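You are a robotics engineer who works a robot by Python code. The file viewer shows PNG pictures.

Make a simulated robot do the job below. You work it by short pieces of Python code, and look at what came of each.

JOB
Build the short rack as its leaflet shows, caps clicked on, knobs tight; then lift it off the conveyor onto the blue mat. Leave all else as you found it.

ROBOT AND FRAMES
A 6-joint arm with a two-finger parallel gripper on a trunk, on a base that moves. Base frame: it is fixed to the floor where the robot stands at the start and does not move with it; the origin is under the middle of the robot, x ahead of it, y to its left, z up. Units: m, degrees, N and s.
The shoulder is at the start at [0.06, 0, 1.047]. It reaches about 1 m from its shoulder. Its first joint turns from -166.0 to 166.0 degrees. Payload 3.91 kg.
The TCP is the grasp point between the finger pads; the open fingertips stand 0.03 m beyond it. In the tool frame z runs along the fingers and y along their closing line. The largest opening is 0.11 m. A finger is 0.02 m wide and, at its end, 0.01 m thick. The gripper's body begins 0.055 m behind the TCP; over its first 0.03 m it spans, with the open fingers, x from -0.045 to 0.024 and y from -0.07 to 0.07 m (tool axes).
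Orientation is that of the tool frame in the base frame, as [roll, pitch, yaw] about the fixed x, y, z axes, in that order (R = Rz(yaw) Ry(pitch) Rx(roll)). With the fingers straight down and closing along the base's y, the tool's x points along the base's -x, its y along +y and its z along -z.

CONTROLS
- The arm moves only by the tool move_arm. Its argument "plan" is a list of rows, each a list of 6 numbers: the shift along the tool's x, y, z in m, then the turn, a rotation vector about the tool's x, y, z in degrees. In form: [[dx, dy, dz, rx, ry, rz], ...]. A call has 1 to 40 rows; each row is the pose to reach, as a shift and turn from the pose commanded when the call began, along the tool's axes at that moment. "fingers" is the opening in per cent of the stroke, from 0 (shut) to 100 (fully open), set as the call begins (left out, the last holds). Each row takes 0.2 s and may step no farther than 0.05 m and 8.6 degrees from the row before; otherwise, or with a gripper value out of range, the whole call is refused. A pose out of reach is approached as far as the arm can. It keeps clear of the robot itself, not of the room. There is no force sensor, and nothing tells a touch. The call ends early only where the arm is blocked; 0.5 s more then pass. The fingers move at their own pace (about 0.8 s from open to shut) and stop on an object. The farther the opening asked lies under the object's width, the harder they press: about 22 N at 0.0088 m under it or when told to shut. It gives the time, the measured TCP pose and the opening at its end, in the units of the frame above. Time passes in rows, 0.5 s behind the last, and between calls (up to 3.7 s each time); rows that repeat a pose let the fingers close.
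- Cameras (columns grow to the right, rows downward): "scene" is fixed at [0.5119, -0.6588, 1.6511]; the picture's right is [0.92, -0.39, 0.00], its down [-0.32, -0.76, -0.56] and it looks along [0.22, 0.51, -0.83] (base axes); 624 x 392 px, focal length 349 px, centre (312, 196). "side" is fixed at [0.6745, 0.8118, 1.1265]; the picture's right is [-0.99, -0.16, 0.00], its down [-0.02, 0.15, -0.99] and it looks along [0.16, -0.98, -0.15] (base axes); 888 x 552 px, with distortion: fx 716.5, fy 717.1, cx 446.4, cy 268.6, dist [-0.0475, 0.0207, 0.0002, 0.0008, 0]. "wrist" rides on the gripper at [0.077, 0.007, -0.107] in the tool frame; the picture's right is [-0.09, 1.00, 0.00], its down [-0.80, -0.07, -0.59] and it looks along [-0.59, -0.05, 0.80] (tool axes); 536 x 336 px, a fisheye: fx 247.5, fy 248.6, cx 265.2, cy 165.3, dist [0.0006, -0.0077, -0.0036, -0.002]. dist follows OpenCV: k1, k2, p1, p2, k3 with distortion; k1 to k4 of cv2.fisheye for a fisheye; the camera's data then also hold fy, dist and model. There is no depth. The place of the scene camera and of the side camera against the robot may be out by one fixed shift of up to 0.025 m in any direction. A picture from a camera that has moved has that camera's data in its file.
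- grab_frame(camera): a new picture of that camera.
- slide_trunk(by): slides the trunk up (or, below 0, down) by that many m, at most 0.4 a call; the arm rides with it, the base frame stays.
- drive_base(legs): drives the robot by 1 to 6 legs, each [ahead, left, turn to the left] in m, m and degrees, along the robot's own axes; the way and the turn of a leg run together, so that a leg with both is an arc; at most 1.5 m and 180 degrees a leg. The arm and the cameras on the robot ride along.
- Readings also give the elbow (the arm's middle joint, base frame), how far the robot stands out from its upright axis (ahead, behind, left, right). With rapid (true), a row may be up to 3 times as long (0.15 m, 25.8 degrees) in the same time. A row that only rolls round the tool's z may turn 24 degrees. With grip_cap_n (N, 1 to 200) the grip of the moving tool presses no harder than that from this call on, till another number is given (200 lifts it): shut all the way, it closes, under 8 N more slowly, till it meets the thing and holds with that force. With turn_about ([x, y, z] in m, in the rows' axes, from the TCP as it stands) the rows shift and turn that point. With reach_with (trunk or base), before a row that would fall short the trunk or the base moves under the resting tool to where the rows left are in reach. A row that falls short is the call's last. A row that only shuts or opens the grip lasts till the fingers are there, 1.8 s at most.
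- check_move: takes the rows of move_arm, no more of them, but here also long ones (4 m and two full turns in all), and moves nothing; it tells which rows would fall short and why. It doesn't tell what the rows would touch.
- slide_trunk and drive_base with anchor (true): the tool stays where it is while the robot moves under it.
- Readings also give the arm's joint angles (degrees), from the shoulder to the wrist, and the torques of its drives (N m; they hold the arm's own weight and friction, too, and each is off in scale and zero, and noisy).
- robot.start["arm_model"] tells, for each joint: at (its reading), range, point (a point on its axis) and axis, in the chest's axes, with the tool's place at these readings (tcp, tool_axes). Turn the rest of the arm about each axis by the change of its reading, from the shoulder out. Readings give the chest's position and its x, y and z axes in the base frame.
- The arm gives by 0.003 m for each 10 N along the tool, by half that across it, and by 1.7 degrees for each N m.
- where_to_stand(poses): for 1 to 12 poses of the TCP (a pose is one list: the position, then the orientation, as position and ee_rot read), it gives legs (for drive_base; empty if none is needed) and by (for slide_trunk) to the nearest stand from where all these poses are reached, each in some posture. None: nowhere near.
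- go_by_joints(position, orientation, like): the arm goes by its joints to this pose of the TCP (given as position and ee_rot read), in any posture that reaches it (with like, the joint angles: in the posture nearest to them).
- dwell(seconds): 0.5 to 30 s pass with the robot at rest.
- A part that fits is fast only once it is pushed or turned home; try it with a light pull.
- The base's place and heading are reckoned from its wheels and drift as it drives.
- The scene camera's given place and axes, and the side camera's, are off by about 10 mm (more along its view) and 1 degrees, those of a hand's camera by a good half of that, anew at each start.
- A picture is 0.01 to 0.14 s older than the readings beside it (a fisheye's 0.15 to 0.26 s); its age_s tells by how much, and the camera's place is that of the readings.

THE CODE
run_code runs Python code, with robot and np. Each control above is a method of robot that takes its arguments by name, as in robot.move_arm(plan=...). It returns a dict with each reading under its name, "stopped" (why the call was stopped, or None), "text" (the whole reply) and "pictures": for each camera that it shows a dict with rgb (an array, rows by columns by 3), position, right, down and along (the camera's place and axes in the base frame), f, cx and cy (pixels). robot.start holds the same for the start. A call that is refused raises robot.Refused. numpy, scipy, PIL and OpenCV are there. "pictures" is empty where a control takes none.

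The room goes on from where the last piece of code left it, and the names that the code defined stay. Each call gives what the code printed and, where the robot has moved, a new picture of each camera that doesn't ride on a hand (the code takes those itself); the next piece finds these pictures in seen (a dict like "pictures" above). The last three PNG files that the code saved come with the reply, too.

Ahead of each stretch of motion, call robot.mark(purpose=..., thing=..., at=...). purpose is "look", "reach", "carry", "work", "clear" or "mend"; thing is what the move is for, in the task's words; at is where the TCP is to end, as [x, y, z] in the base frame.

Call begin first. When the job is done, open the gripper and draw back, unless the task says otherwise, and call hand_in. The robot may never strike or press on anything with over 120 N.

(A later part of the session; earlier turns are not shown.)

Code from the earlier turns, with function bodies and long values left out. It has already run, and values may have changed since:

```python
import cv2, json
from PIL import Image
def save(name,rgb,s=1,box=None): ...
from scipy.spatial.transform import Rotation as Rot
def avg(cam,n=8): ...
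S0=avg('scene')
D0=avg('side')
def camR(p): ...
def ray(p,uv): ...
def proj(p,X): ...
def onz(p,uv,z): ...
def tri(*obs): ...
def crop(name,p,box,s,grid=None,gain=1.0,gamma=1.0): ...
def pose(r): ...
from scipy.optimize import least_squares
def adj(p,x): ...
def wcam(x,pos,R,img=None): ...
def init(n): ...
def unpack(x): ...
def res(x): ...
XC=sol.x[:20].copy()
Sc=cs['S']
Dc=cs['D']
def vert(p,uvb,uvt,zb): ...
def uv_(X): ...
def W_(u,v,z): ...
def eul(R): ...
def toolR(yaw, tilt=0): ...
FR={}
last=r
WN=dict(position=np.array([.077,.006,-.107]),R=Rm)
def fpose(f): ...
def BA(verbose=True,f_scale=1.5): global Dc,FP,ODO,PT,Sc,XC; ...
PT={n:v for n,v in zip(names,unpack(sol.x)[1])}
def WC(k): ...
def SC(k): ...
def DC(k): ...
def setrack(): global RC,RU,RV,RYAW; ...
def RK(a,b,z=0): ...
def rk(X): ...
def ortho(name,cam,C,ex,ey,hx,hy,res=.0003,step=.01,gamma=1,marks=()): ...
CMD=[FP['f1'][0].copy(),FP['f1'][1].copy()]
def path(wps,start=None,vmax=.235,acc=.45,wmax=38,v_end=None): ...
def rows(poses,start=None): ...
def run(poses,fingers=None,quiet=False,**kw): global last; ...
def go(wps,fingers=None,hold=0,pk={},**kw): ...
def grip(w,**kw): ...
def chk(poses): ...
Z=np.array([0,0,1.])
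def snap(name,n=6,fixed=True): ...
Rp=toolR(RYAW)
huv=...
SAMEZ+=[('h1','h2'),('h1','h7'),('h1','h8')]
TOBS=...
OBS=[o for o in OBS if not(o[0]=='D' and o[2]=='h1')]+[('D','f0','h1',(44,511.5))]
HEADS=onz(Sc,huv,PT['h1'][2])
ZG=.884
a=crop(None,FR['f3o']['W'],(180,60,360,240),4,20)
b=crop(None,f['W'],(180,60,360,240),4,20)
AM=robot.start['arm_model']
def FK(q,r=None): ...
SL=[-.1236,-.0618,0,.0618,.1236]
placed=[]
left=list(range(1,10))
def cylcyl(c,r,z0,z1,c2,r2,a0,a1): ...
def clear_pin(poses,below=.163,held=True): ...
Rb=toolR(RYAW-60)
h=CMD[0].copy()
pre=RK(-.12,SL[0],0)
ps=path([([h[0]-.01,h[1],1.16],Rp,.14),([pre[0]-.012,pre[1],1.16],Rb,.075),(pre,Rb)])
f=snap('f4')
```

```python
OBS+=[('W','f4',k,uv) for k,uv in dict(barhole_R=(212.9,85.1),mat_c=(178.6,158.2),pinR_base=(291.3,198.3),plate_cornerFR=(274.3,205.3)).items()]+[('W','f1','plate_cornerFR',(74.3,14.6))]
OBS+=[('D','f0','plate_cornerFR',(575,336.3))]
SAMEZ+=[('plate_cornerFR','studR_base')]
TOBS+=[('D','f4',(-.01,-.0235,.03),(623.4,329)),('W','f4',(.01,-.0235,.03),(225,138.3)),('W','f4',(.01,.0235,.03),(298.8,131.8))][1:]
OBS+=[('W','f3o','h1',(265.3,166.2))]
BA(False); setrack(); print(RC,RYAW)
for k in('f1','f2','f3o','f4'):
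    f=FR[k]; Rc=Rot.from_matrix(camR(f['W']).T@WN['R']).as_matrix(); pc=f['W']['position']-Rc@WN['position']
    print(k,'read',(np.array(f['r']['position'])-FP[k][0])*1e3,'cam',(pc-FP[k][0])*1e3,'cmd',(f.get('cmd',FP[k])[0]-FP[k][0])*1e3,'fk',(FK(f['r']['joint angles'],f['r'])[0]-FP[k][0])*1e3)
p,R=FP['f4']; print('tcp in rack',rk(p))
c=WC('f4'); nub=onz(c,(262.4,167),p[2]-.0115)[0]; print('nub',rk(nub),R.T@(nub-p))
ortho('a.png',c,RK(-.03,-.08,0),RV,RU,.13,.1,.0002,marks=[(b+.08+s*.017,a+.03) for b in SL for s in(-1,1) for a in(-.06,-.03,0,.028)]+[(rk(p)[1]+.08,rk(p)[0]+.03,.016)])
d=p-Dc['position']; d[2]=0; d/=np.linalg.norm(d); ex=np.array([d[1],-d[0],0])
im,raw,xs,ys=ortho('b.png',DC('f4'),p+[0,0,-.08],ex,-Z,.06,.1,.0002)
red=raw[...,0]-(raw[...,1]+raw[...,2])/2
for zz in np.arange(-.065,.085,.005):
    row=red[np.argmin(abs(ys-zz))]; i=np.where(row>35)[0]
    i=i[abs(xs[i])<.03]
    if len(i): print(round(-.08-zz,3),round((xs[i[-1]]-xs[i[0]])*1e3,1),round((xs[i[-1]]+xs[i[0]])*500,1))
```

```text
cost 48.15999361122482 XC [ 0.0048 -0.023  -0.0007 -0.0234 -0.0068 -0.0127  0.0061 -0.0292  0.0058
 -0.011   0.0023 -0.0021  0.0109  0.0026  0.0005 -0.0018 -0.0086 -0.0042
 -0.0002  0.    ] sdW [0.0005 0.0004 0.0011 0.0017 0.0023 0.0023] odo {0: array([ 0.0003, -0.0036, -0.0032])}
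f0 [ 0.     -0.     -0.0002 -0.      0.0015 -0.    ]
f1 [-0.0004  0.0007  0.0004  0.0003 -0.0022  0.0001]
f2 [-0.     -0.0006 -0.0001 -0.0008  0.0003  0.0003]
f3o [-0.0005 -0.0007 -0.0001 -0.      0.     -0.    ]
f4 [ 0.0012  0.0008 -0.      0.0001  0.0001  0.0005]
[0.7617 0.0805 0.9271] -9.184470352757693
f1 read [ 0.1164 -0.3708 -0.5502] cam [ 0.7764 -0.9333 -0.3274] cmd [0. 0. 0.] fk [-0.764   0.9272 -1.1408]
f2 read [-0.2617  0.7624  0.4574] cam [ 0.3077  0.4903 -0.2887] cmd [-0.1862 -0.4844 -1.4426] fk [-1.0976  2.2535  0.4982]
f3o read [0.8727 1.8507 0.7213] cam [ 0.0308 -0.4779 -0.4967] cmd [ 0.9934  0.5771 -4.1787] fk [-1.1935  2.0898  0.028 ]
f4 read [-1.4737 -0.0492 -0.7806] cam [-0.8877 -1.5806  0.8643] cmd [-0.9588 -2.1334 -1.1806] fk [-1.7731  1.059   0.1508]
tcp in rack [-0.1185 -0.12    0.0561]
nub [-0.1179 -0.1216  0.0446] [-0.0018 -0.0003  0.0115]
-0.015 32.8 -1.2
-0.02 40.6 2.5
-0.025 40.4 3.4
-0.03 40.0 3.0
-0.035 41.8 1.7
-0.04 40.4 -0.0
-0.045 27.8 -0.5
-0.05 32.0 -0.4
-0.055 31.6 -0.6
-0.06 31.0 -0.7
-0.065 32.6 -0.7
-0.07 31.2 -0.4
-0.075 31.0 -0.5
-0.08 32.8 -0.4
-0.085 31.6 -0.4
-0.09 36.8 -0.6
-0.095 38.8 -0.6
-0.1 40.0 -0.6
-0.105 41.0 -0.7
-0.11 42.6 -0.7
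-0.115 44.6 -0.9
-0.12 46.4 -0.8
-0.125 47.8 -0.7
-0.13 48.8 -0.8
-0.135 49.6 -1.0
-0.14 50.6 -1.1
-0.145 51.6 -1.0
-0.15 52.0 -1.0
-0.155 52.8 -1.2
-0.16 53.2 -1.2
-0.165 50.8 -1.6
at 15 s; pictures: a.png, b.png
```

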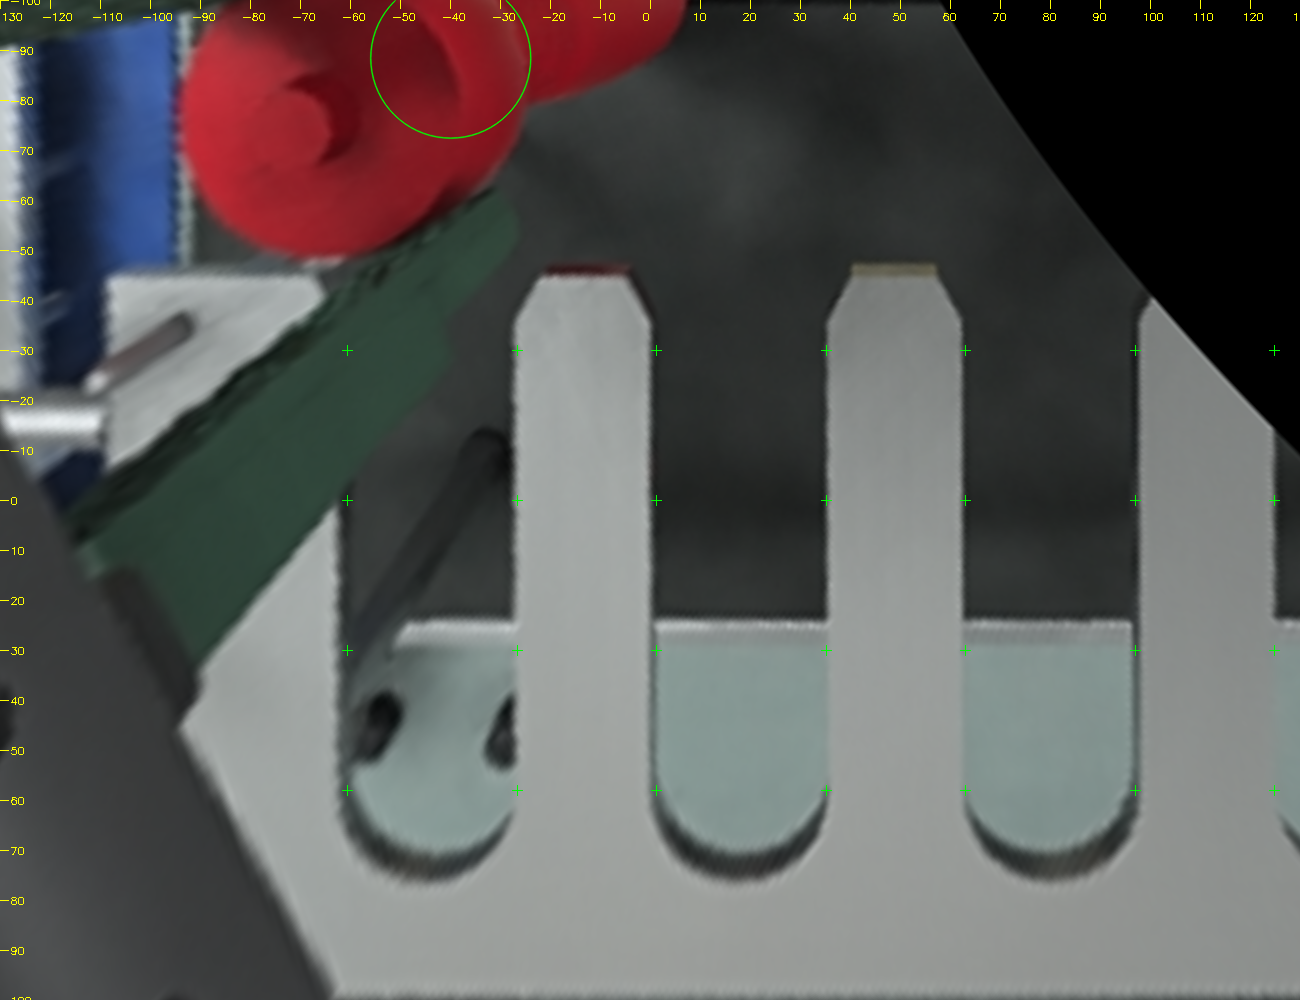

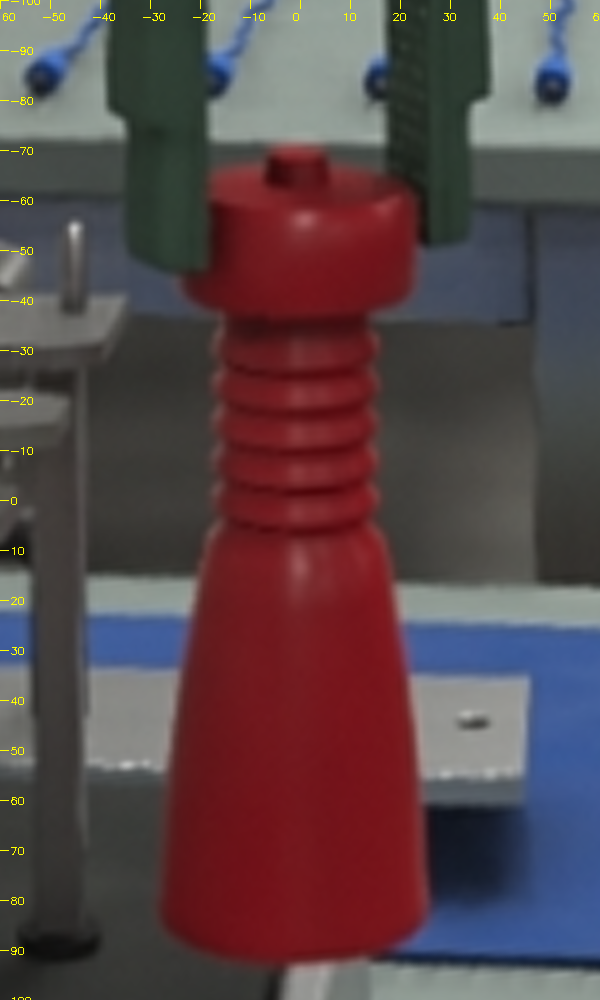

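```python
from scipy.ndimage import map_coordinates, gaussian_filter1d
PITCH=.0622; SL=[PITCH*i for i in(-2,-1,0,1,2)]; HW=.0175
def model_edges():
    E=[]
    for b in SL:
        for a in np.arange(-.062,.028,.004):
            E+=[(a,b-HW,0,1),(a,b+HW,0,-1)]
        for t in np.radians(np.arange(-75,76,15)): E.append((.0285+HW*np.cos(t),b+HW*np.sin(t),-np.cos(t),-np.sin(t)))
    for b in np.array(SL[:-1])+PITCH/2:
        for d in(-.005,-.0025,0,.0025,.005): E.append((-.0748,b+d,-1,0))
    for s in(-1,1):
        for b in np.arange(.151,.185,.004): E.append((-.0748,s*b,-1,0))
        for a in list(np.arange(-.07,-.052,.004))+list(np.arange(-.03,.032,.004)): E.append((a,s*.1865,0,s))
    for b in np.arange(-.18,.181,.008): E.append((.0692,b,1,0))
    return np.array(E)
EDG=model_edges()
def samp(cam,X):
    uv=proj(cam,X.reshape(-1,3)); rgb=np.asarray(cam['rgb'],float)
    v=np.stack([map_coordinates(rgb[...,k],[uv[:,1],uv[:,0]],order=3 if False else 1,mode='nearest') for k in range(3)],-1)
    return v.reshape(*X.shape[:-1],3),uv.reshape(*X.shape[:-1],2)
def fit_rack(cam,name=None,E=None,fitz=True,sz=.001):
    """pose of the rack as this camera sees it: (da,db,dz,dyaw) against RC,RU,RV"""
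    E=EDG if E is None else E
    x=np.zeros(4)
    def world(x,ab):
        c,s=np.cos(x[3]),np.sin(x[3]); a=ab[...,0]*c-ab[...,1]*s+x[0]; b=ab[...,0]*s+ab[...,1]*c+x[1]
        return RC+a[...,None]*RU+b[...,None]*RV+x[2]*Z
    for span in(.006,.003,.002):
        t=np.arange(-span-.002,span+.002,.0001)
        ab=E[:,None,:2]+t[None,:,None]*E[:,None,2:]
        v,uv=samp(cam,world(x,ab)); g=v.mean(-1); d=-gaussian_filter1d(g,4,axis=1,order=1); d[:,:20]=0; d[:,-20:]=0
        j=d.argmax(1); ar=np.arange(len(E)); vin=v[ar,j-15]; vout=v[ar,np.minimum(j+15,len(t)-1)]; u=uv[ar,j]
        ok=(vin.mean(1)-vout.mean(1)>22)&(np.ptp(vin,axis=1)<22)&(vin.mean(1)>80)&(vout[:,0]-vout[:,1]<25)&~((vout[:,1]-vout[:,0]>14)&(vout.mean(1)<95))&(j>20)&(j<len(t)-21)
        if cam.get('model')=='fisheye': ok&=(u[:,1]>3)&(u[:,1]<np.where(u[:,0]<420,208,300))&(np.hypot(u[:,0]-265,u[:,1]-165)<255)
        uu=u[ok]; Ek=E[ok]; dr=ray(cam,uu)
        def rs(x):
            P=cam['position']+dr*((RC[2]+x[2]-cam['position'][2])/dr[:,2])[:,None]-RC
            a=P@RU-x[0]; b=P@RV-x[1]; c,s=np.cos(x[3]),np.sin(x[3]); a,b=a*c+b*s,-a*s+b*c
            return np.r_[((a-Ek[:,0])*Ek[:,2]+(b-Ek[:,1])*Ek[:,3])/.0005,x[2]/(sz if fitz else 1e-6)*3,x[0]/.01,x[1]/.01,x[3]/.02]
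        s=least_squares(rs,x,loss='cauchy',x_scale=.001); x=s.x
    r=rs(x)[:-4]*.5
    print('rack fit mm',(x[:3]*1e3).round(2),'yaw',round(np.degrees(x[3]),2),'n',ok.sum(),'med res mm',np.median(r).round(2),np.median(abs(r)).round(2))
    if name:
        im=crop(None,cam,(0,0,536,240),3)
        for q in proj(cam,world(x,E[:,:2]))[ok]: cv2.circle(im,(int(q[0]*3+.5),int(q[1]*3+.5)),1,(0,255,0),-1)
        Image.fromarray(im).save(name)
    return x
fit_rack(WC('f1'),'b.png'); fit_rack(WC('f4'),'a.png'); fit_rack(SC('f1'))
def pin_in_hand(f,dz):
    """dz: nub top below TCP. Uses the far rim of the head."""
    c=wcam(XC[12:18],np.zeros(3),np.eye(3),img=f['W']['rgb']); rgb=f['W']['rgb']; red=rgb[...,0]-(rgb[...,1]+rgb[...,2])/2
    col=red[:,256:272].mean(1); j=175+np.argmin(np.gradient(gaussian_filter1d(col,.8))[175:205]); g=-np.gradient(gaussian_filter1d(col,.8))[j-1:j+2]; v=j+(g[2]-g[0])/2/(2*g[1]-g[0]-g[2])
    j=50+np.argmax(np.gradient(gaussian_filter1d(col,.8))[50:80]); g=np.gradient(gaussian_filter1d(col,.8))[j-1:j+2]; v2=j+(g[2]-g[0])/2/(2*g[1]-g[0]-g[2])
    return v,onz(c,(264,v),dz+.008)[0],v2,onz(c,(264,v2),dz+.152)[0]
print(pin_in_hand(FR['f4'],.0105),pin_in_hand(FR['f3'],.0105))
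```

```text
rack fit mm [0.47 0.07 0.79] yaw 0.08 n 358 med res mm 0.17 0.37
rack fit mm [-0.93 -0.01  0.85] yaw 0.16 n 191 med res mm -0.11 0.19
rack fit mm [-0.41 -4.23  4.92] yaw -0.03 n 349 med res mm 0.14 0.46
(np.float64(186.19245991110802), array([-0.0234, -0.0013,  0.0185]), np.float64(63.19375351071358), array([0.0239, 0.0028, 0.1625])) (np.float64(198.03911781311035), array([-0.0345, -0.0022,  0.0185]), np.float64(63.57892224192619), array([0.0234, 0.0028, 0.1625]))
at 15 s; pictures: b.png, a.png
```

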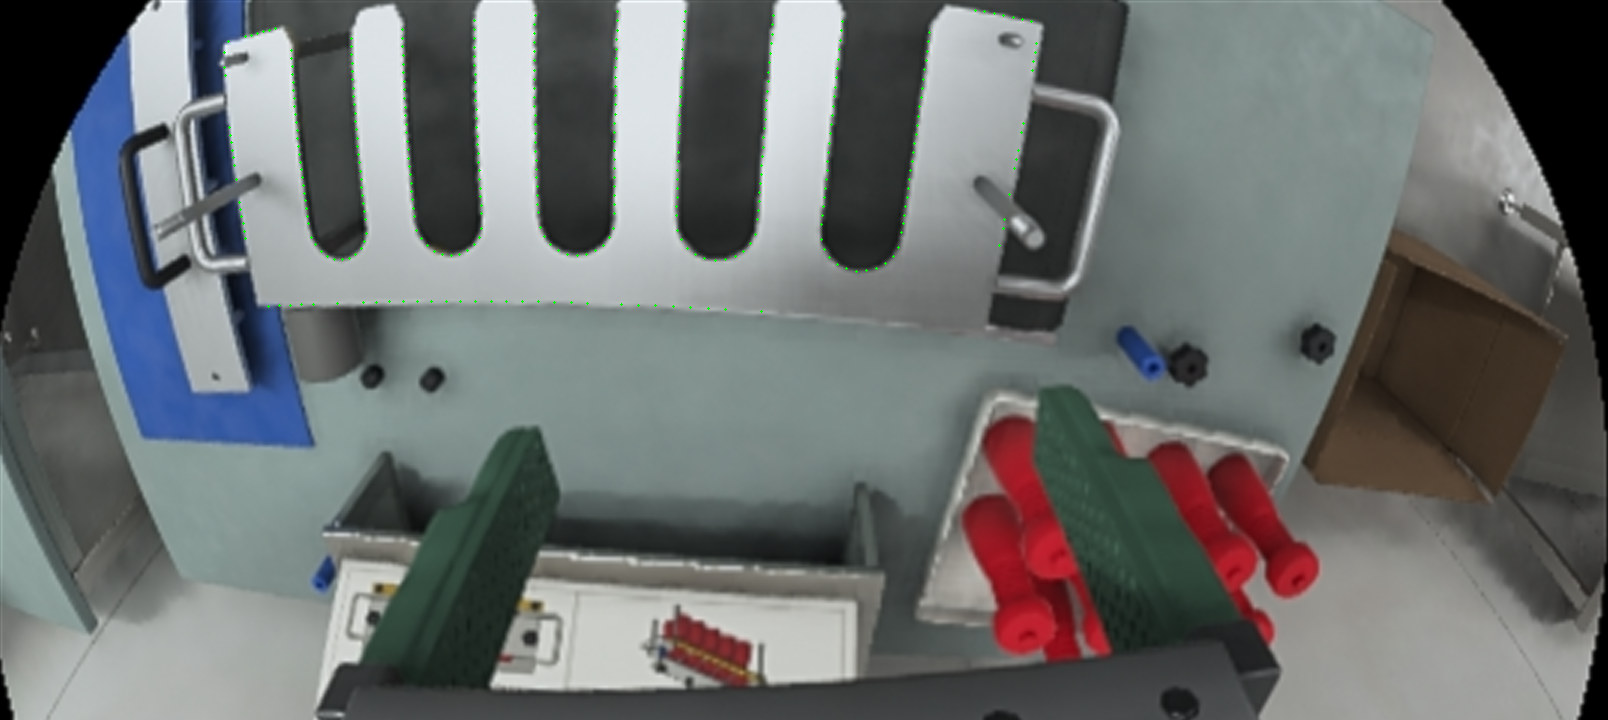

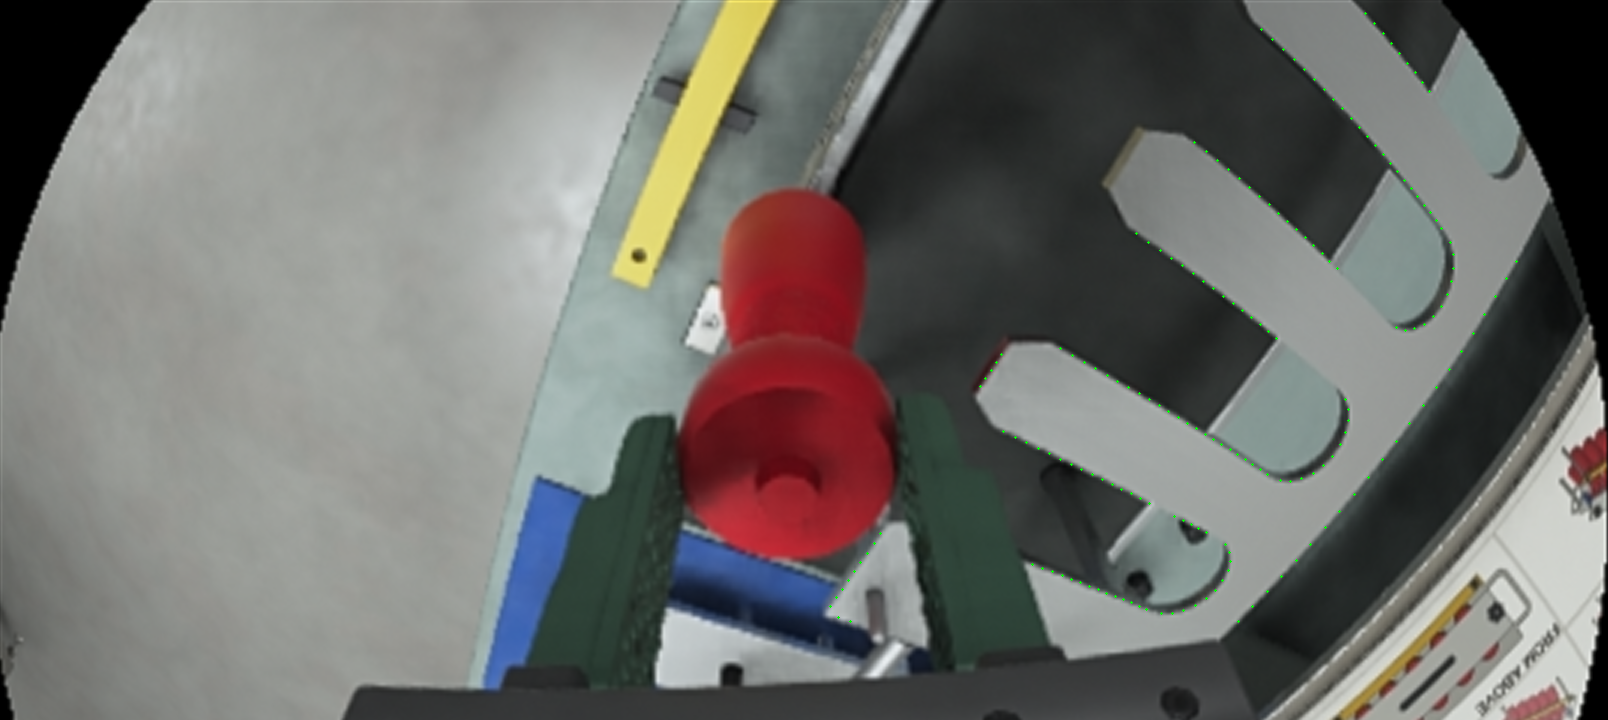

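```python
def seen_frame(x):
    c,s=np.cos(x[3]),np.sin(x[3])
    return RC+x[0]*RU+x[1]*RV+x[2]*Z, c*RU+s*RV, -s*RU+c*RV
def insert(k,slot,a_end,off,x,dz=.0105):
    p,R=FP[k] if k in FP else fpose(FR[k]); C,u,v=seen_frame(x)
    neck=p+R@np.array([off[0],off[1],dz+.0295])      # centre of the head's underside
    d=CMD[0]-neck
    T=lambda a,z:C+a*u+SL[slot]*v+z*Z+d
    print('neck now a,b-slot,z mm',np.round(1e3*np.array([(neck-C)@u,(neck-C)@v-SL[slot],(neck-C)[2]]),1))
    return path([(T(-.106,.004),None,.008,.08),(T(a_end,.004),None,.003,.10),(T(a_end,.0005),None,0,.03)])
x=fit_rack(WC('f4'))
run(insert('f4',0,.028,(-.0014,-.0003),x))
f=snap('f5'); print(last['joint torques'])
x=fit_rack(WC('f5'),'a.png'); print(rk(fpose(f)[0]),pin_in_hand(f,.0105))
crop('b.png',f['D'],(420,250,600,470),5,20);
```

```text
rack fit mm [-0.93 -0.01  0.85] yaw 0.16 n 191 med res mm -0.11 0.19
neck now a,b-slot,z mm [-117.6    3.4   15.2]
t 17.8 n 10 pos [ 0.7668 -0.047   0.9677] err mm [-1.   0.4  0.4] deg [0.06 0.13 0.07] gap 0.0469 q [51.8, 46.9, 0.0, 69.1, -0.1, 63.9, 18.0] trunk 0.078
[-1.67, -35.53, -0.61, -8.24, -1.17, -0.03, 0.12]
rack fit mm [-0.24 -1.89 -0.66] yaw 0.07 n 102 med res mm -0.01 0.11
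[ 0.0259 -0.1241  0.0402] (np.float64(185.88835153728724), array([-0.0231, -0.0012,  0.0185]), np.float64(63.104926861822605), array([0.024 , 0.0028, 0.1625]))
at 18 s; pictures: scene, side, a.png, b.png
```

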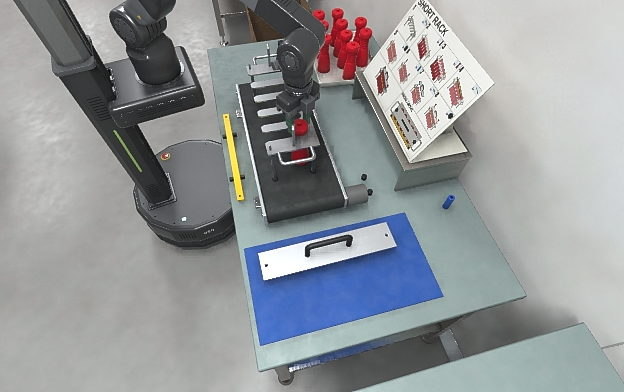

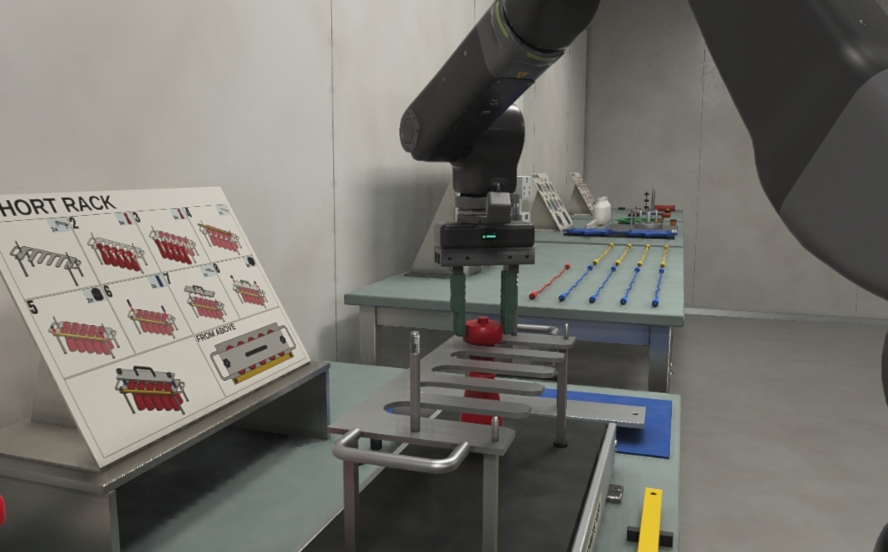

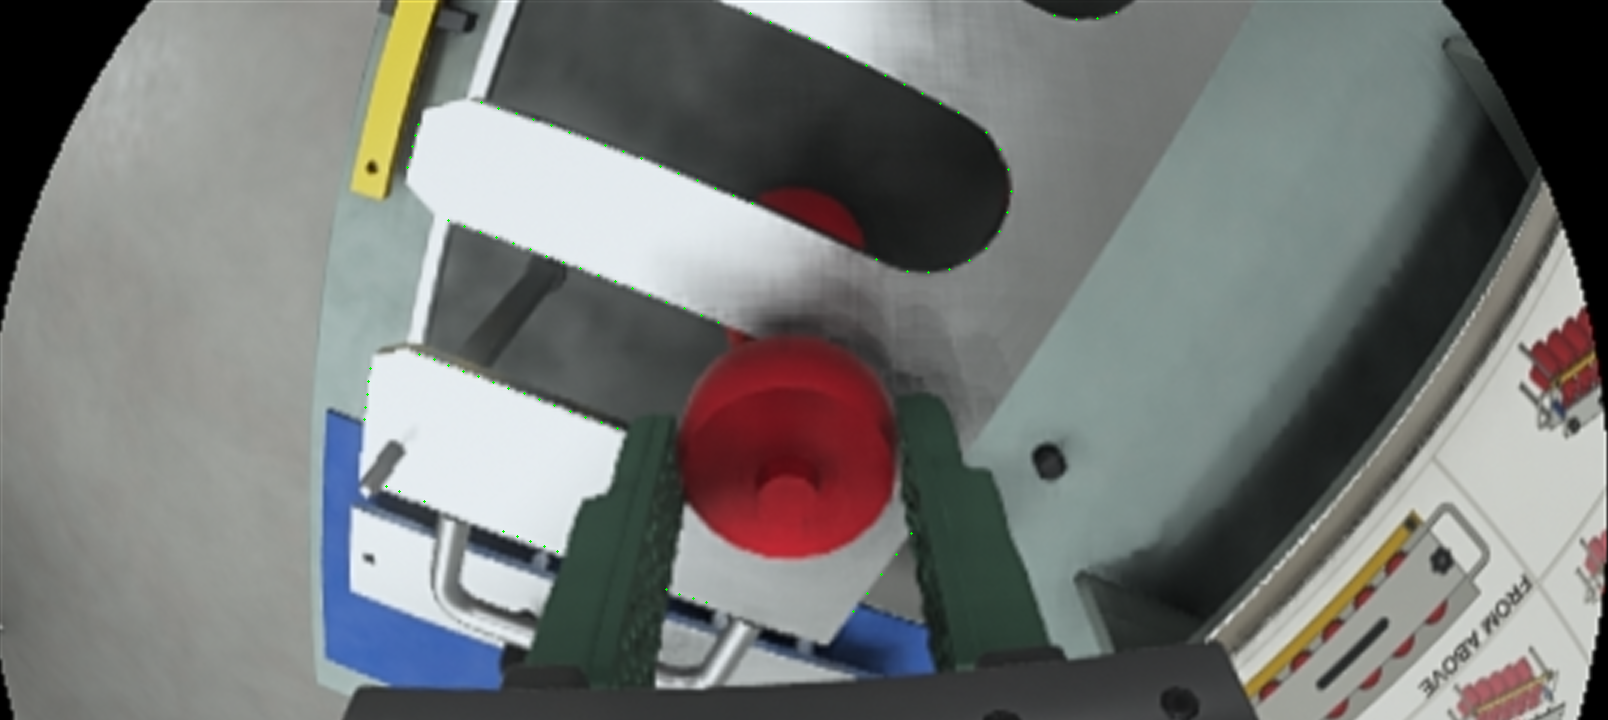

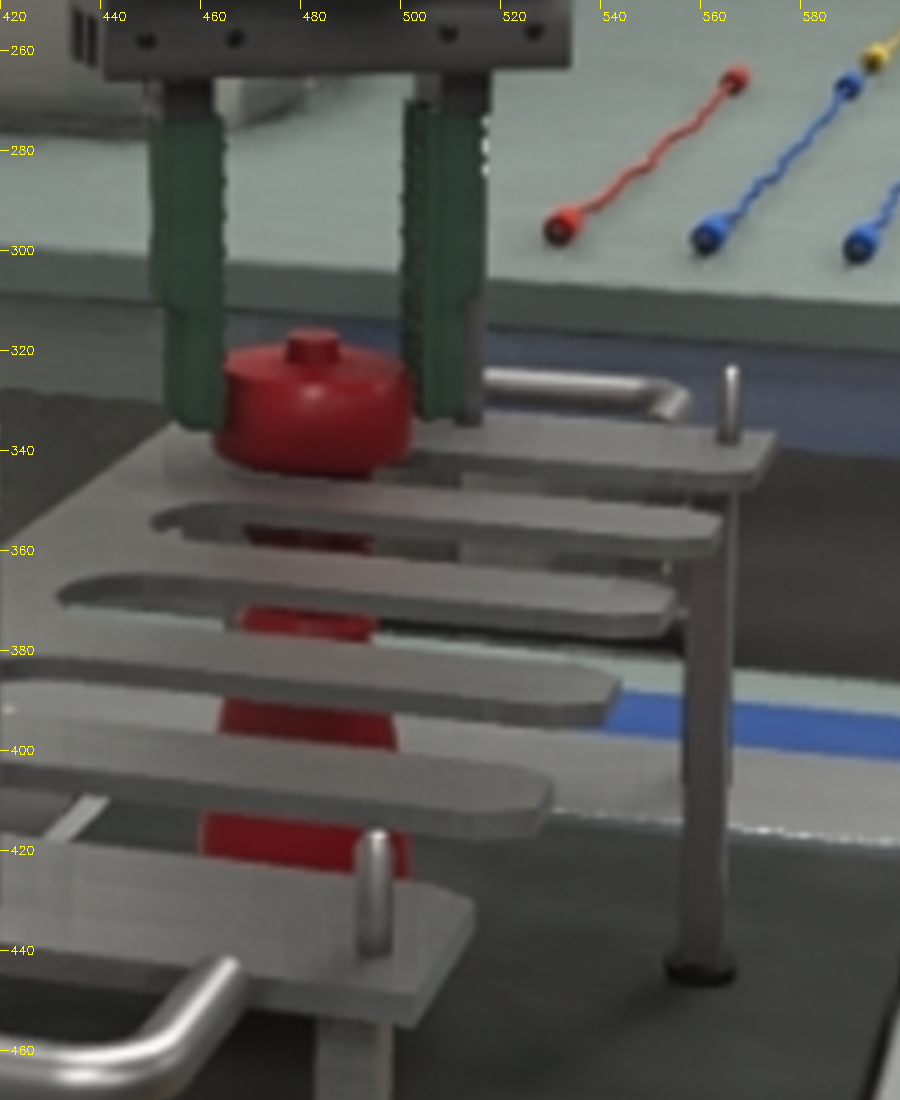

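```python
def shift(a,b,box):
    x0,y0,x1,y1=box
    A=np.asarray(a['rgb'],np.float32).mean(2); B=np.asarray(b['rgb'],np.float32).mean(2)
    M=np.eye(2,3,dtype=np.float32); M[0,2]=8; M[1,2]=8
    try:
        cc,M=cv2.findTransformECC(A[y0:y1,x0:x1].copy(),B[y0-8:y1+8,x0-8:x1+8].copy(),M,cv2.MOTION_TRANSLATION,(3,100,1e-6),None,1)
        return np.round([M[0,2]-8,M[1,2]-8,cc],2)
    except Exception as e: return None
def rackmoved(f):
    print('rack shift px: legL',shift(D0,f['D'],(476,470,505,530)),'footR',shift(D0,f['D'],(548,432,574,452)),'scene handleR',shift(S0,f['S'],(274,158,316,168)),'scene foot',shift(S0,f['S'],(268,172,282,184)))
rackmoved(f)
pc=(PT['platehole']+PT['platehole2'])/2; pe=PT['platehole2']-PT['platehole']; print(np.linalg.norm(pe)); pe/=np.linalg.norm(pe); pn=np.array([-pe[1],pe[0],0])
ims=[ortho(None,c,pc+pn*.025-Z*.015,pe,-Z,.21,.035,.0003)[0] for c in(WC('f1'),WC('f4'),WC('f5'),DC('f1'))]
Image.fromarray(np.vstack(ims)).save('a.png')
crop('b.png',D0,(500,385,680,460),8,20,gamma=.6)
src=np.float32([[-28,198],[220,187],[311,362],[100,467]]); dst=np.float32([[0,0],[4800,0],[4800,3600],[0,3600]])-np.float32([2400,1400])
im=cv2.warpPerspective(D0['rgb'].astype(np.float32),cv2.getPerspectiveTransform(src,dst.astype(np.float32)),(1200,1100),flags=cv2.INTER_CUBIC); save('c.png',np.clip(im*1.2,0,255))
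```

```text
rack shift px: legL [0.24 2.3  0.99] footR [ 0.04 -0.02  1.  ] scene handleR [0.05 0.01 0.99] scene foot [-0.04 -0.03  0.99]
0.34794114101777296
at 18 s; pictures: a.png, b.png, c.png
```

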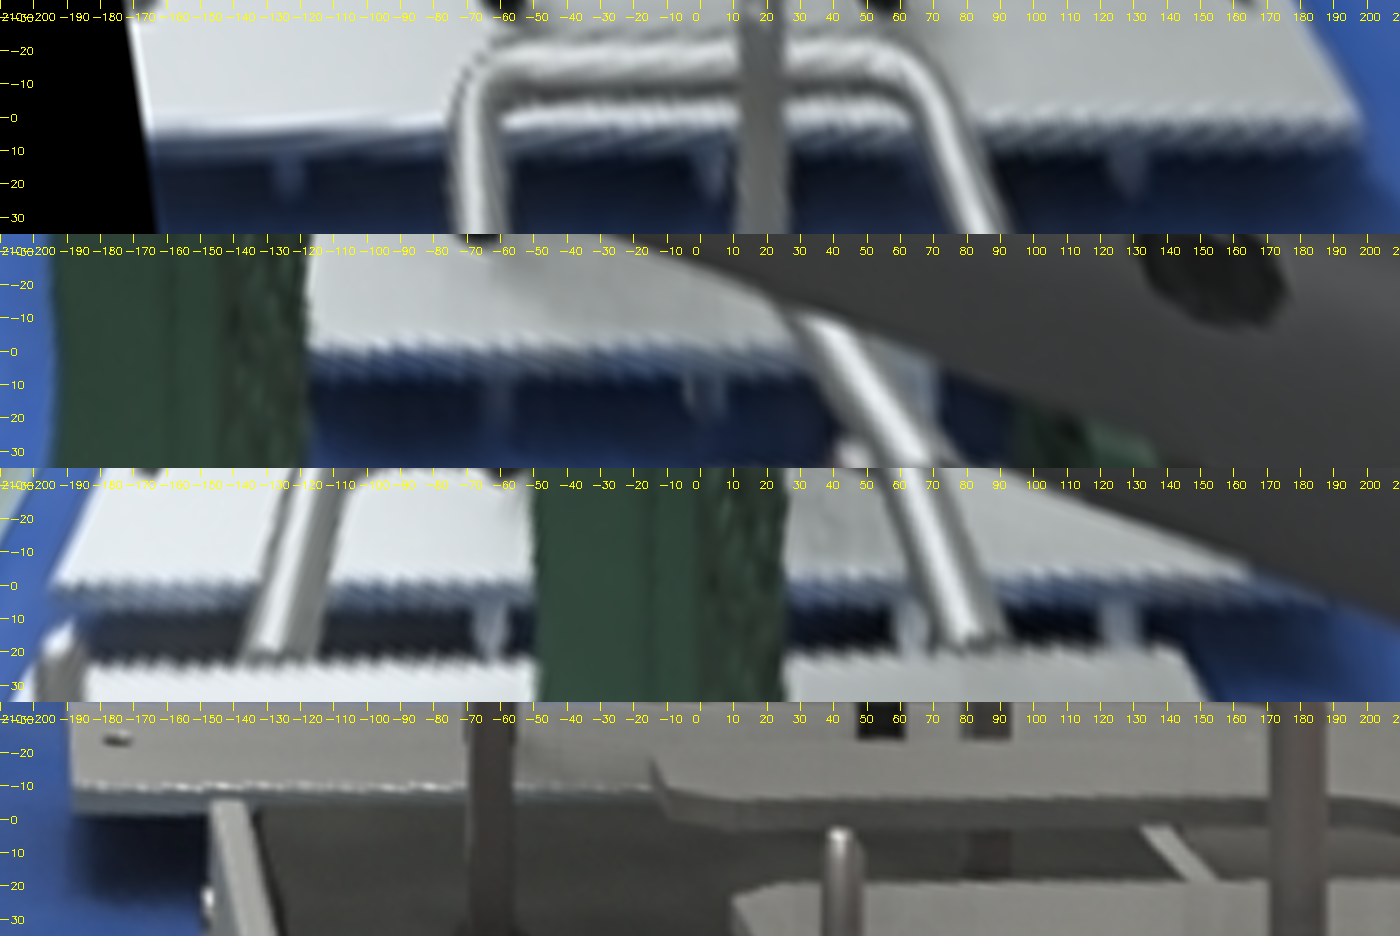

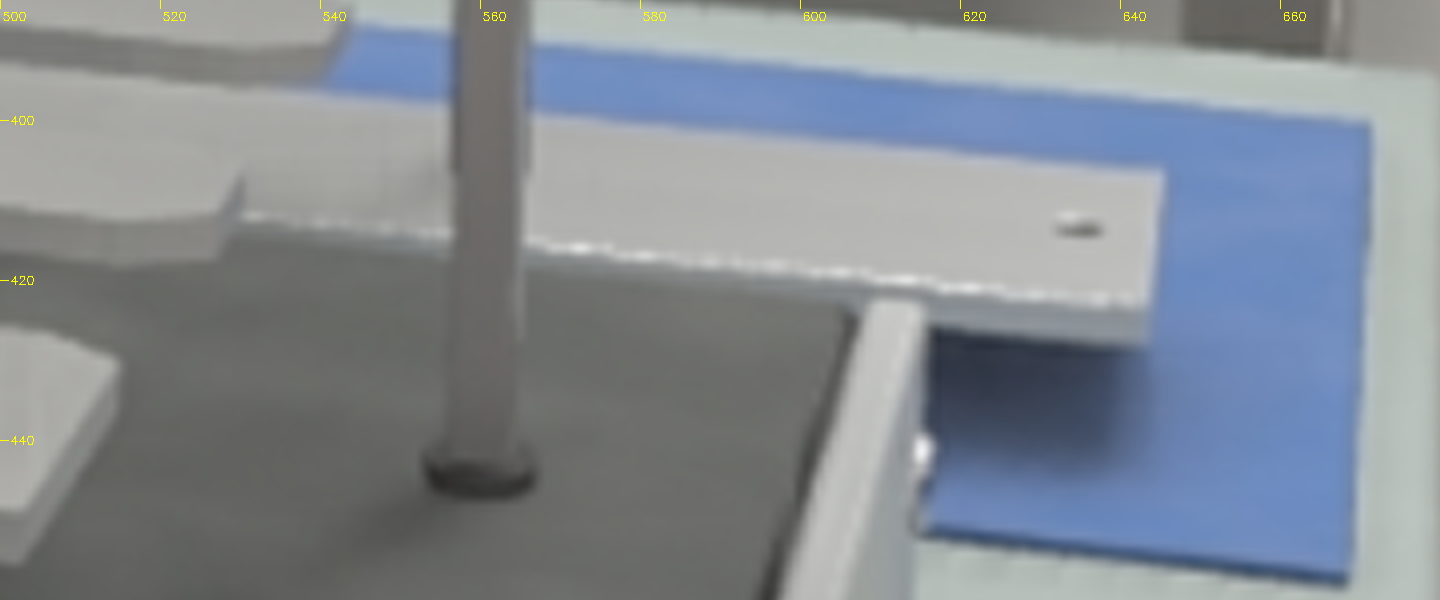

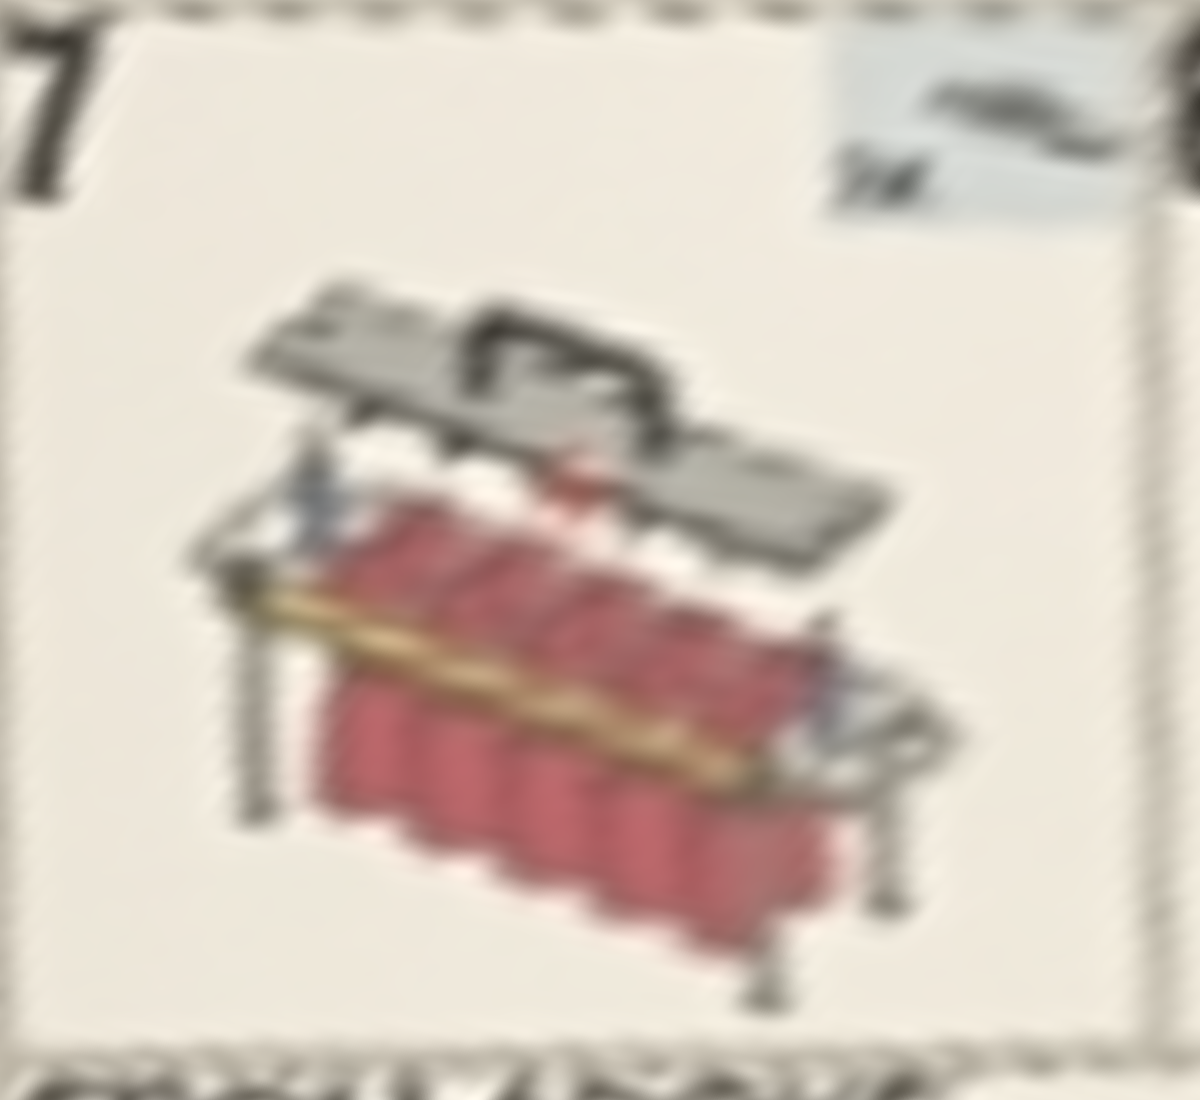

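```python
FR['f5']['stand']=1
NUBZ=PT['h1'][2]; print(NUBZ)
def upd_heads():
    global HEADS
    HS=onz(Sc,huv,NUBZ)
    for i in range(10): HEADS[i]=PT.get('h%d'%(i+1),HS[i])
upd_heads()
def release(n,w=.064):
    robot.mark(purpose='clear',thing='red pin %d'%n,at=CMD[0].round(4).tolist())
    grip(w,quiet=True)
def fetch(n,fingers=None):
    global DZ
    h=HEADS[n-1]; c=CMD[0].copy()
    ps=path([([c[0],c[1],1.075],CMD[1],.075),([h[0],h[1],1.05],Rp,.11),([h[0],h[1],.915],Rp,0),([h[0],h[1],ZG],Rp,0,.07)])
    cl=clear_pin(ps[3:-6],.03,held=False); print(len(ps),cl)
    robot.mark(purpose='reach',thing='red pin %d'%n,at=[round(float(h[0]),4),round(float(h[1]),4),ZG])
    run(ps,fingers); snap('g%do'%n,4,False)
    r=grip(0,quiet=True); f=snap('g%d'%n,4,False); DZ=(fpose(f)[0][2]+fpose(FR['g%do'%n])[0][2])/2-NUBZ
    print('gap',r['finger_gap'],'dz',round(DZ,4)); assert .044<r['finger_gap']<.05
    left.remove(n-1)
def bring(n,slot,Rt,a_end):
    h=CMD[0].copy(); pre=RK(-.118,SL[slot]+.001,DZ+.0295+.008)
    for zc in(1.15,1.17,1.19,1.21,1.23):
        ps=path([(h+[0,0,zc-h[2]]-RU*.03,Rp,.15),(pre-RU*.014+Z*(zc-pre[2]),Rt,.075),(pre+Z*.02,Rt,0),(pre,Rt,0,.08)])
        cl=clear_pin(ps,DZ+.153)
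        if all(v>(.011 if k[:4] in('tray','plat') else .018) for v,k in cl): break
    else: raise RuntimeError(str(cl))
    t=chk(ps); print(len(ps),zc,cl,t); assert 'every row' in t
    robot.mark(purpose='carry',thing='red pin %d'%n,at=RK(a_end,SL[slot],DZ+.03).round(4).tolist())
    run(ps); f=snap('p%d'%n,6)
    v,far,v2,near=pin_in_hand(f,DZ); o1=far[0]+.0222; o2=near[0]-.0252; print('in hand',round(v,1),round(v2,1),round(o1*1e3,1),round(o2*1e3,1),'gap',last['finger_gap'])
    return (.6*o1+.4*o2,-.0003),fit_rack(WC('p%d'%n),'a.png')
release(1); placed.append((.028,SL[0]))
fetch(2)
off,x=bring(2,1,Rb,.0285)
a=crop(None,FR['g2o']['W'],(180,40,460,240),3,20); b=crop(None,FR['p2']['D'],(440,250,680,500),2.4,20)
Image.fromarray(np.hstack([a,b])).save('b.png')
```

```text
0.8760886228650961
21 [(-0.0277, 'hung0'), (0.005, 'studR'), (0.0102, 'plate'), (0.0532, 'pinR')]
t 23.9 n 21 pos [1.0612 0.4122 0.8844] err mm [-2.   3.9  0.4] deg [ 0.02  0.1  -0.11] gap 0.0633 q [-1.9, 56.3, 0.0, 66.4, -0.1, 57.3, 11.9] trunk 0.078
gap 0.0475 dz 0.0081
25 1.19 [(0.018, 'plate'), (0.0259, 'studL'), (0.0355, 'tray5'), (0.037, 'tray2')] every row is in reach
t 31.5 n 25 pos [0.6334 0.0408 0.9729] err mm [-2.   1.9  0.2] deg [-0.29  0.21 -0.13] gap 0.0475 q [58.2, 32.1, 0.0, 95.5, -0.3, 52.3, 11.9] trunk 0.078
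in hand 191.0 64.9 -3.4 -2.7 gap 0.0475
rack fit mm [-1.89 -0.22  0.  ] yaw 0.14 n 159 med res mm -0.11 0.16
at 32 s; pictures: scene, side, a.png, b.png
```

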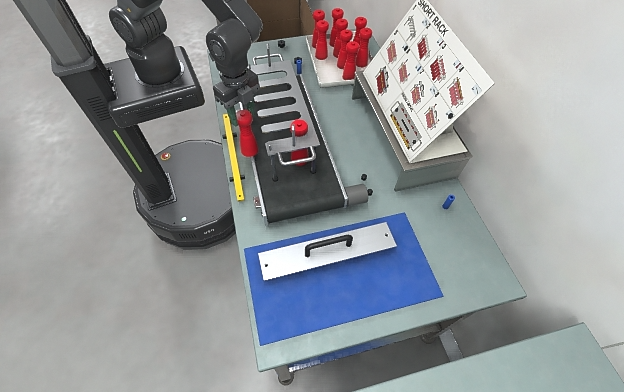

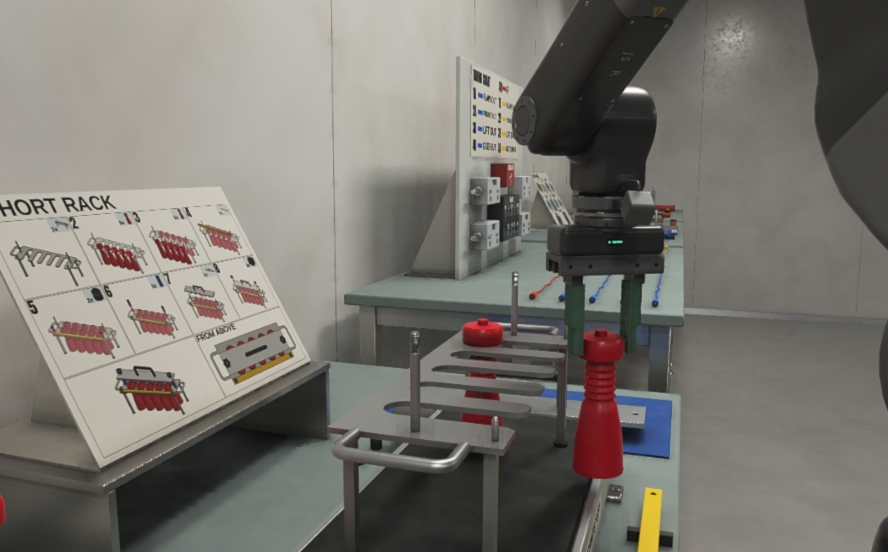

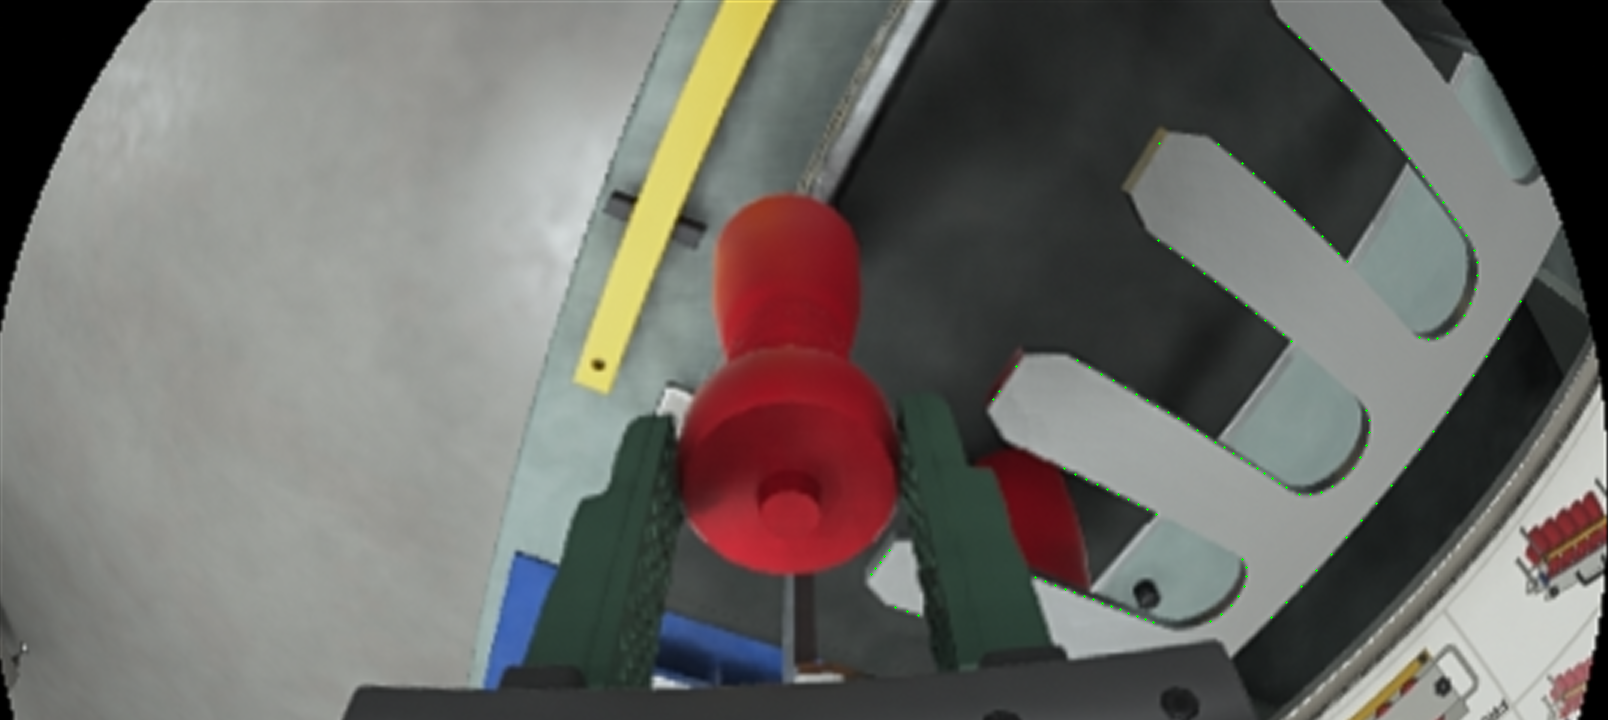

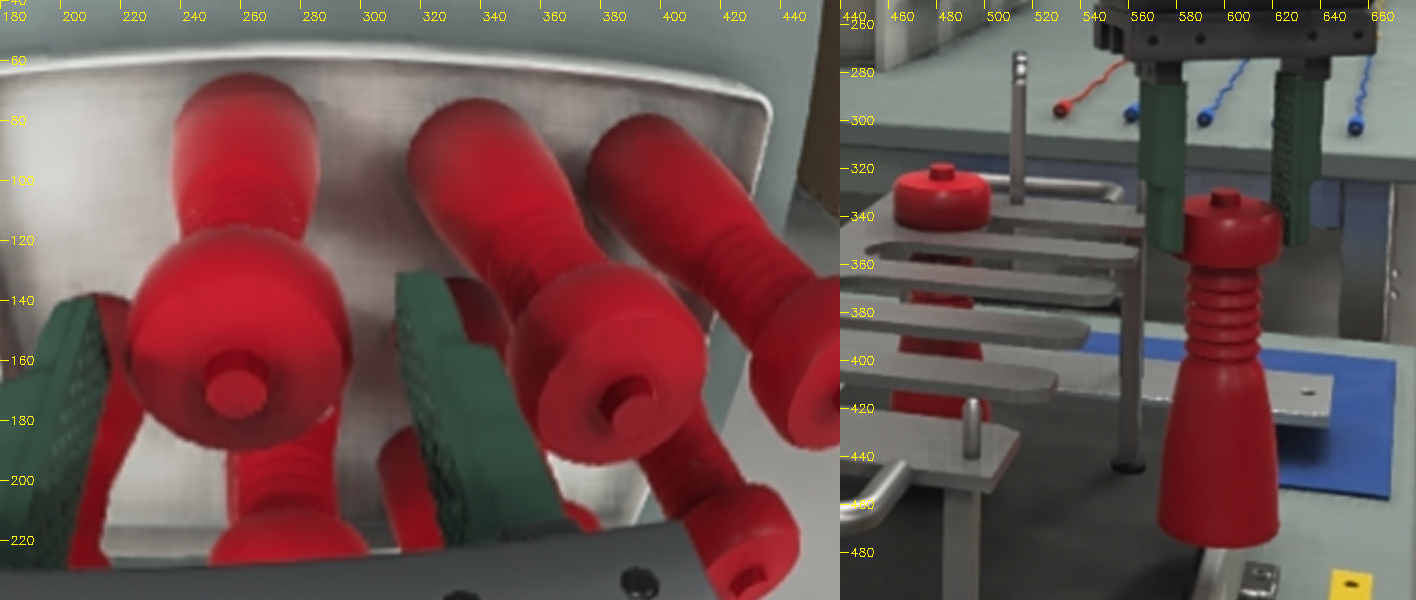

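```python
def yoff(f):
    rgb=f['W']['rgb']; red=(rgb[...,0]-(rgb[...,1]+rgb[...,2])/2)[84:92].mean(0); i=np.where(red[225:305]>red[255:272].mean()*.45)[0]+225
    return -.0003+((i[0]+i[-1])/2-264.5)*.00017
def seat(n,slot,a_end,off,x):
    off=(off[0],yoff(FR['p%d'%n]))
    run(insert('p%d'%n,slot,a_end,off,x,DZ)); f=snap('s%d'%n,5)
    x=fit_rack(WC('s%d'%n),'a.png'); p,R=fpose(f); C,u,v=seen_frame(x); neck=p+R@np.array([off[0],off[1],DZ+.0295])-C
    res_=np.array([neck@u-a_end,neck@v-SL[slot],neck[2]]); print('seated error mm',(res_*1e3).round(1),'tq',last['joint torques']); rackmoved(f)
    placed.append((a_end,SL[slot])); return res_
print(yoff(FR['f4']),yoff(FR['p2']))
seat(2,1,.0285,off,x)
crop('b.png',FR['s2']['D'],(400,250,600,470),4,20);
```

```text
-0.0003 -0.000725
neck now a,b-slot,z mm [-117.2   -0.1    8.1]
t 33.6 n 9 pos [0.7785 0.018  0.965 ] err mm [-0.9  2.  -0.1] deg [-0.33  0.3  -0.13] gap 0.0475 q [46.5, 42.2, 0.0, 78.7, -0.4, 59.0, 23.6] trunk 0.078
rack fit mm [ 2.25 -1.26 -1.99] yaw 0.05 n 121 med res mm -0.02 0.12
seated error mm [-2.8  1.1  2.5] tq [-2.62, -32.36, -0.53, -7.68, -0.68, -0.06, 0.09]
rack shift px: legL [ 0.19 12.19  0.97] footR [ 0.05 -0.02  1.  ] scene handleR [0.05 0.01 0.99] scene foot [-0.11 -0.04  0.95]
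at 34 s; pictures: scene, side, a.png, b.png
```

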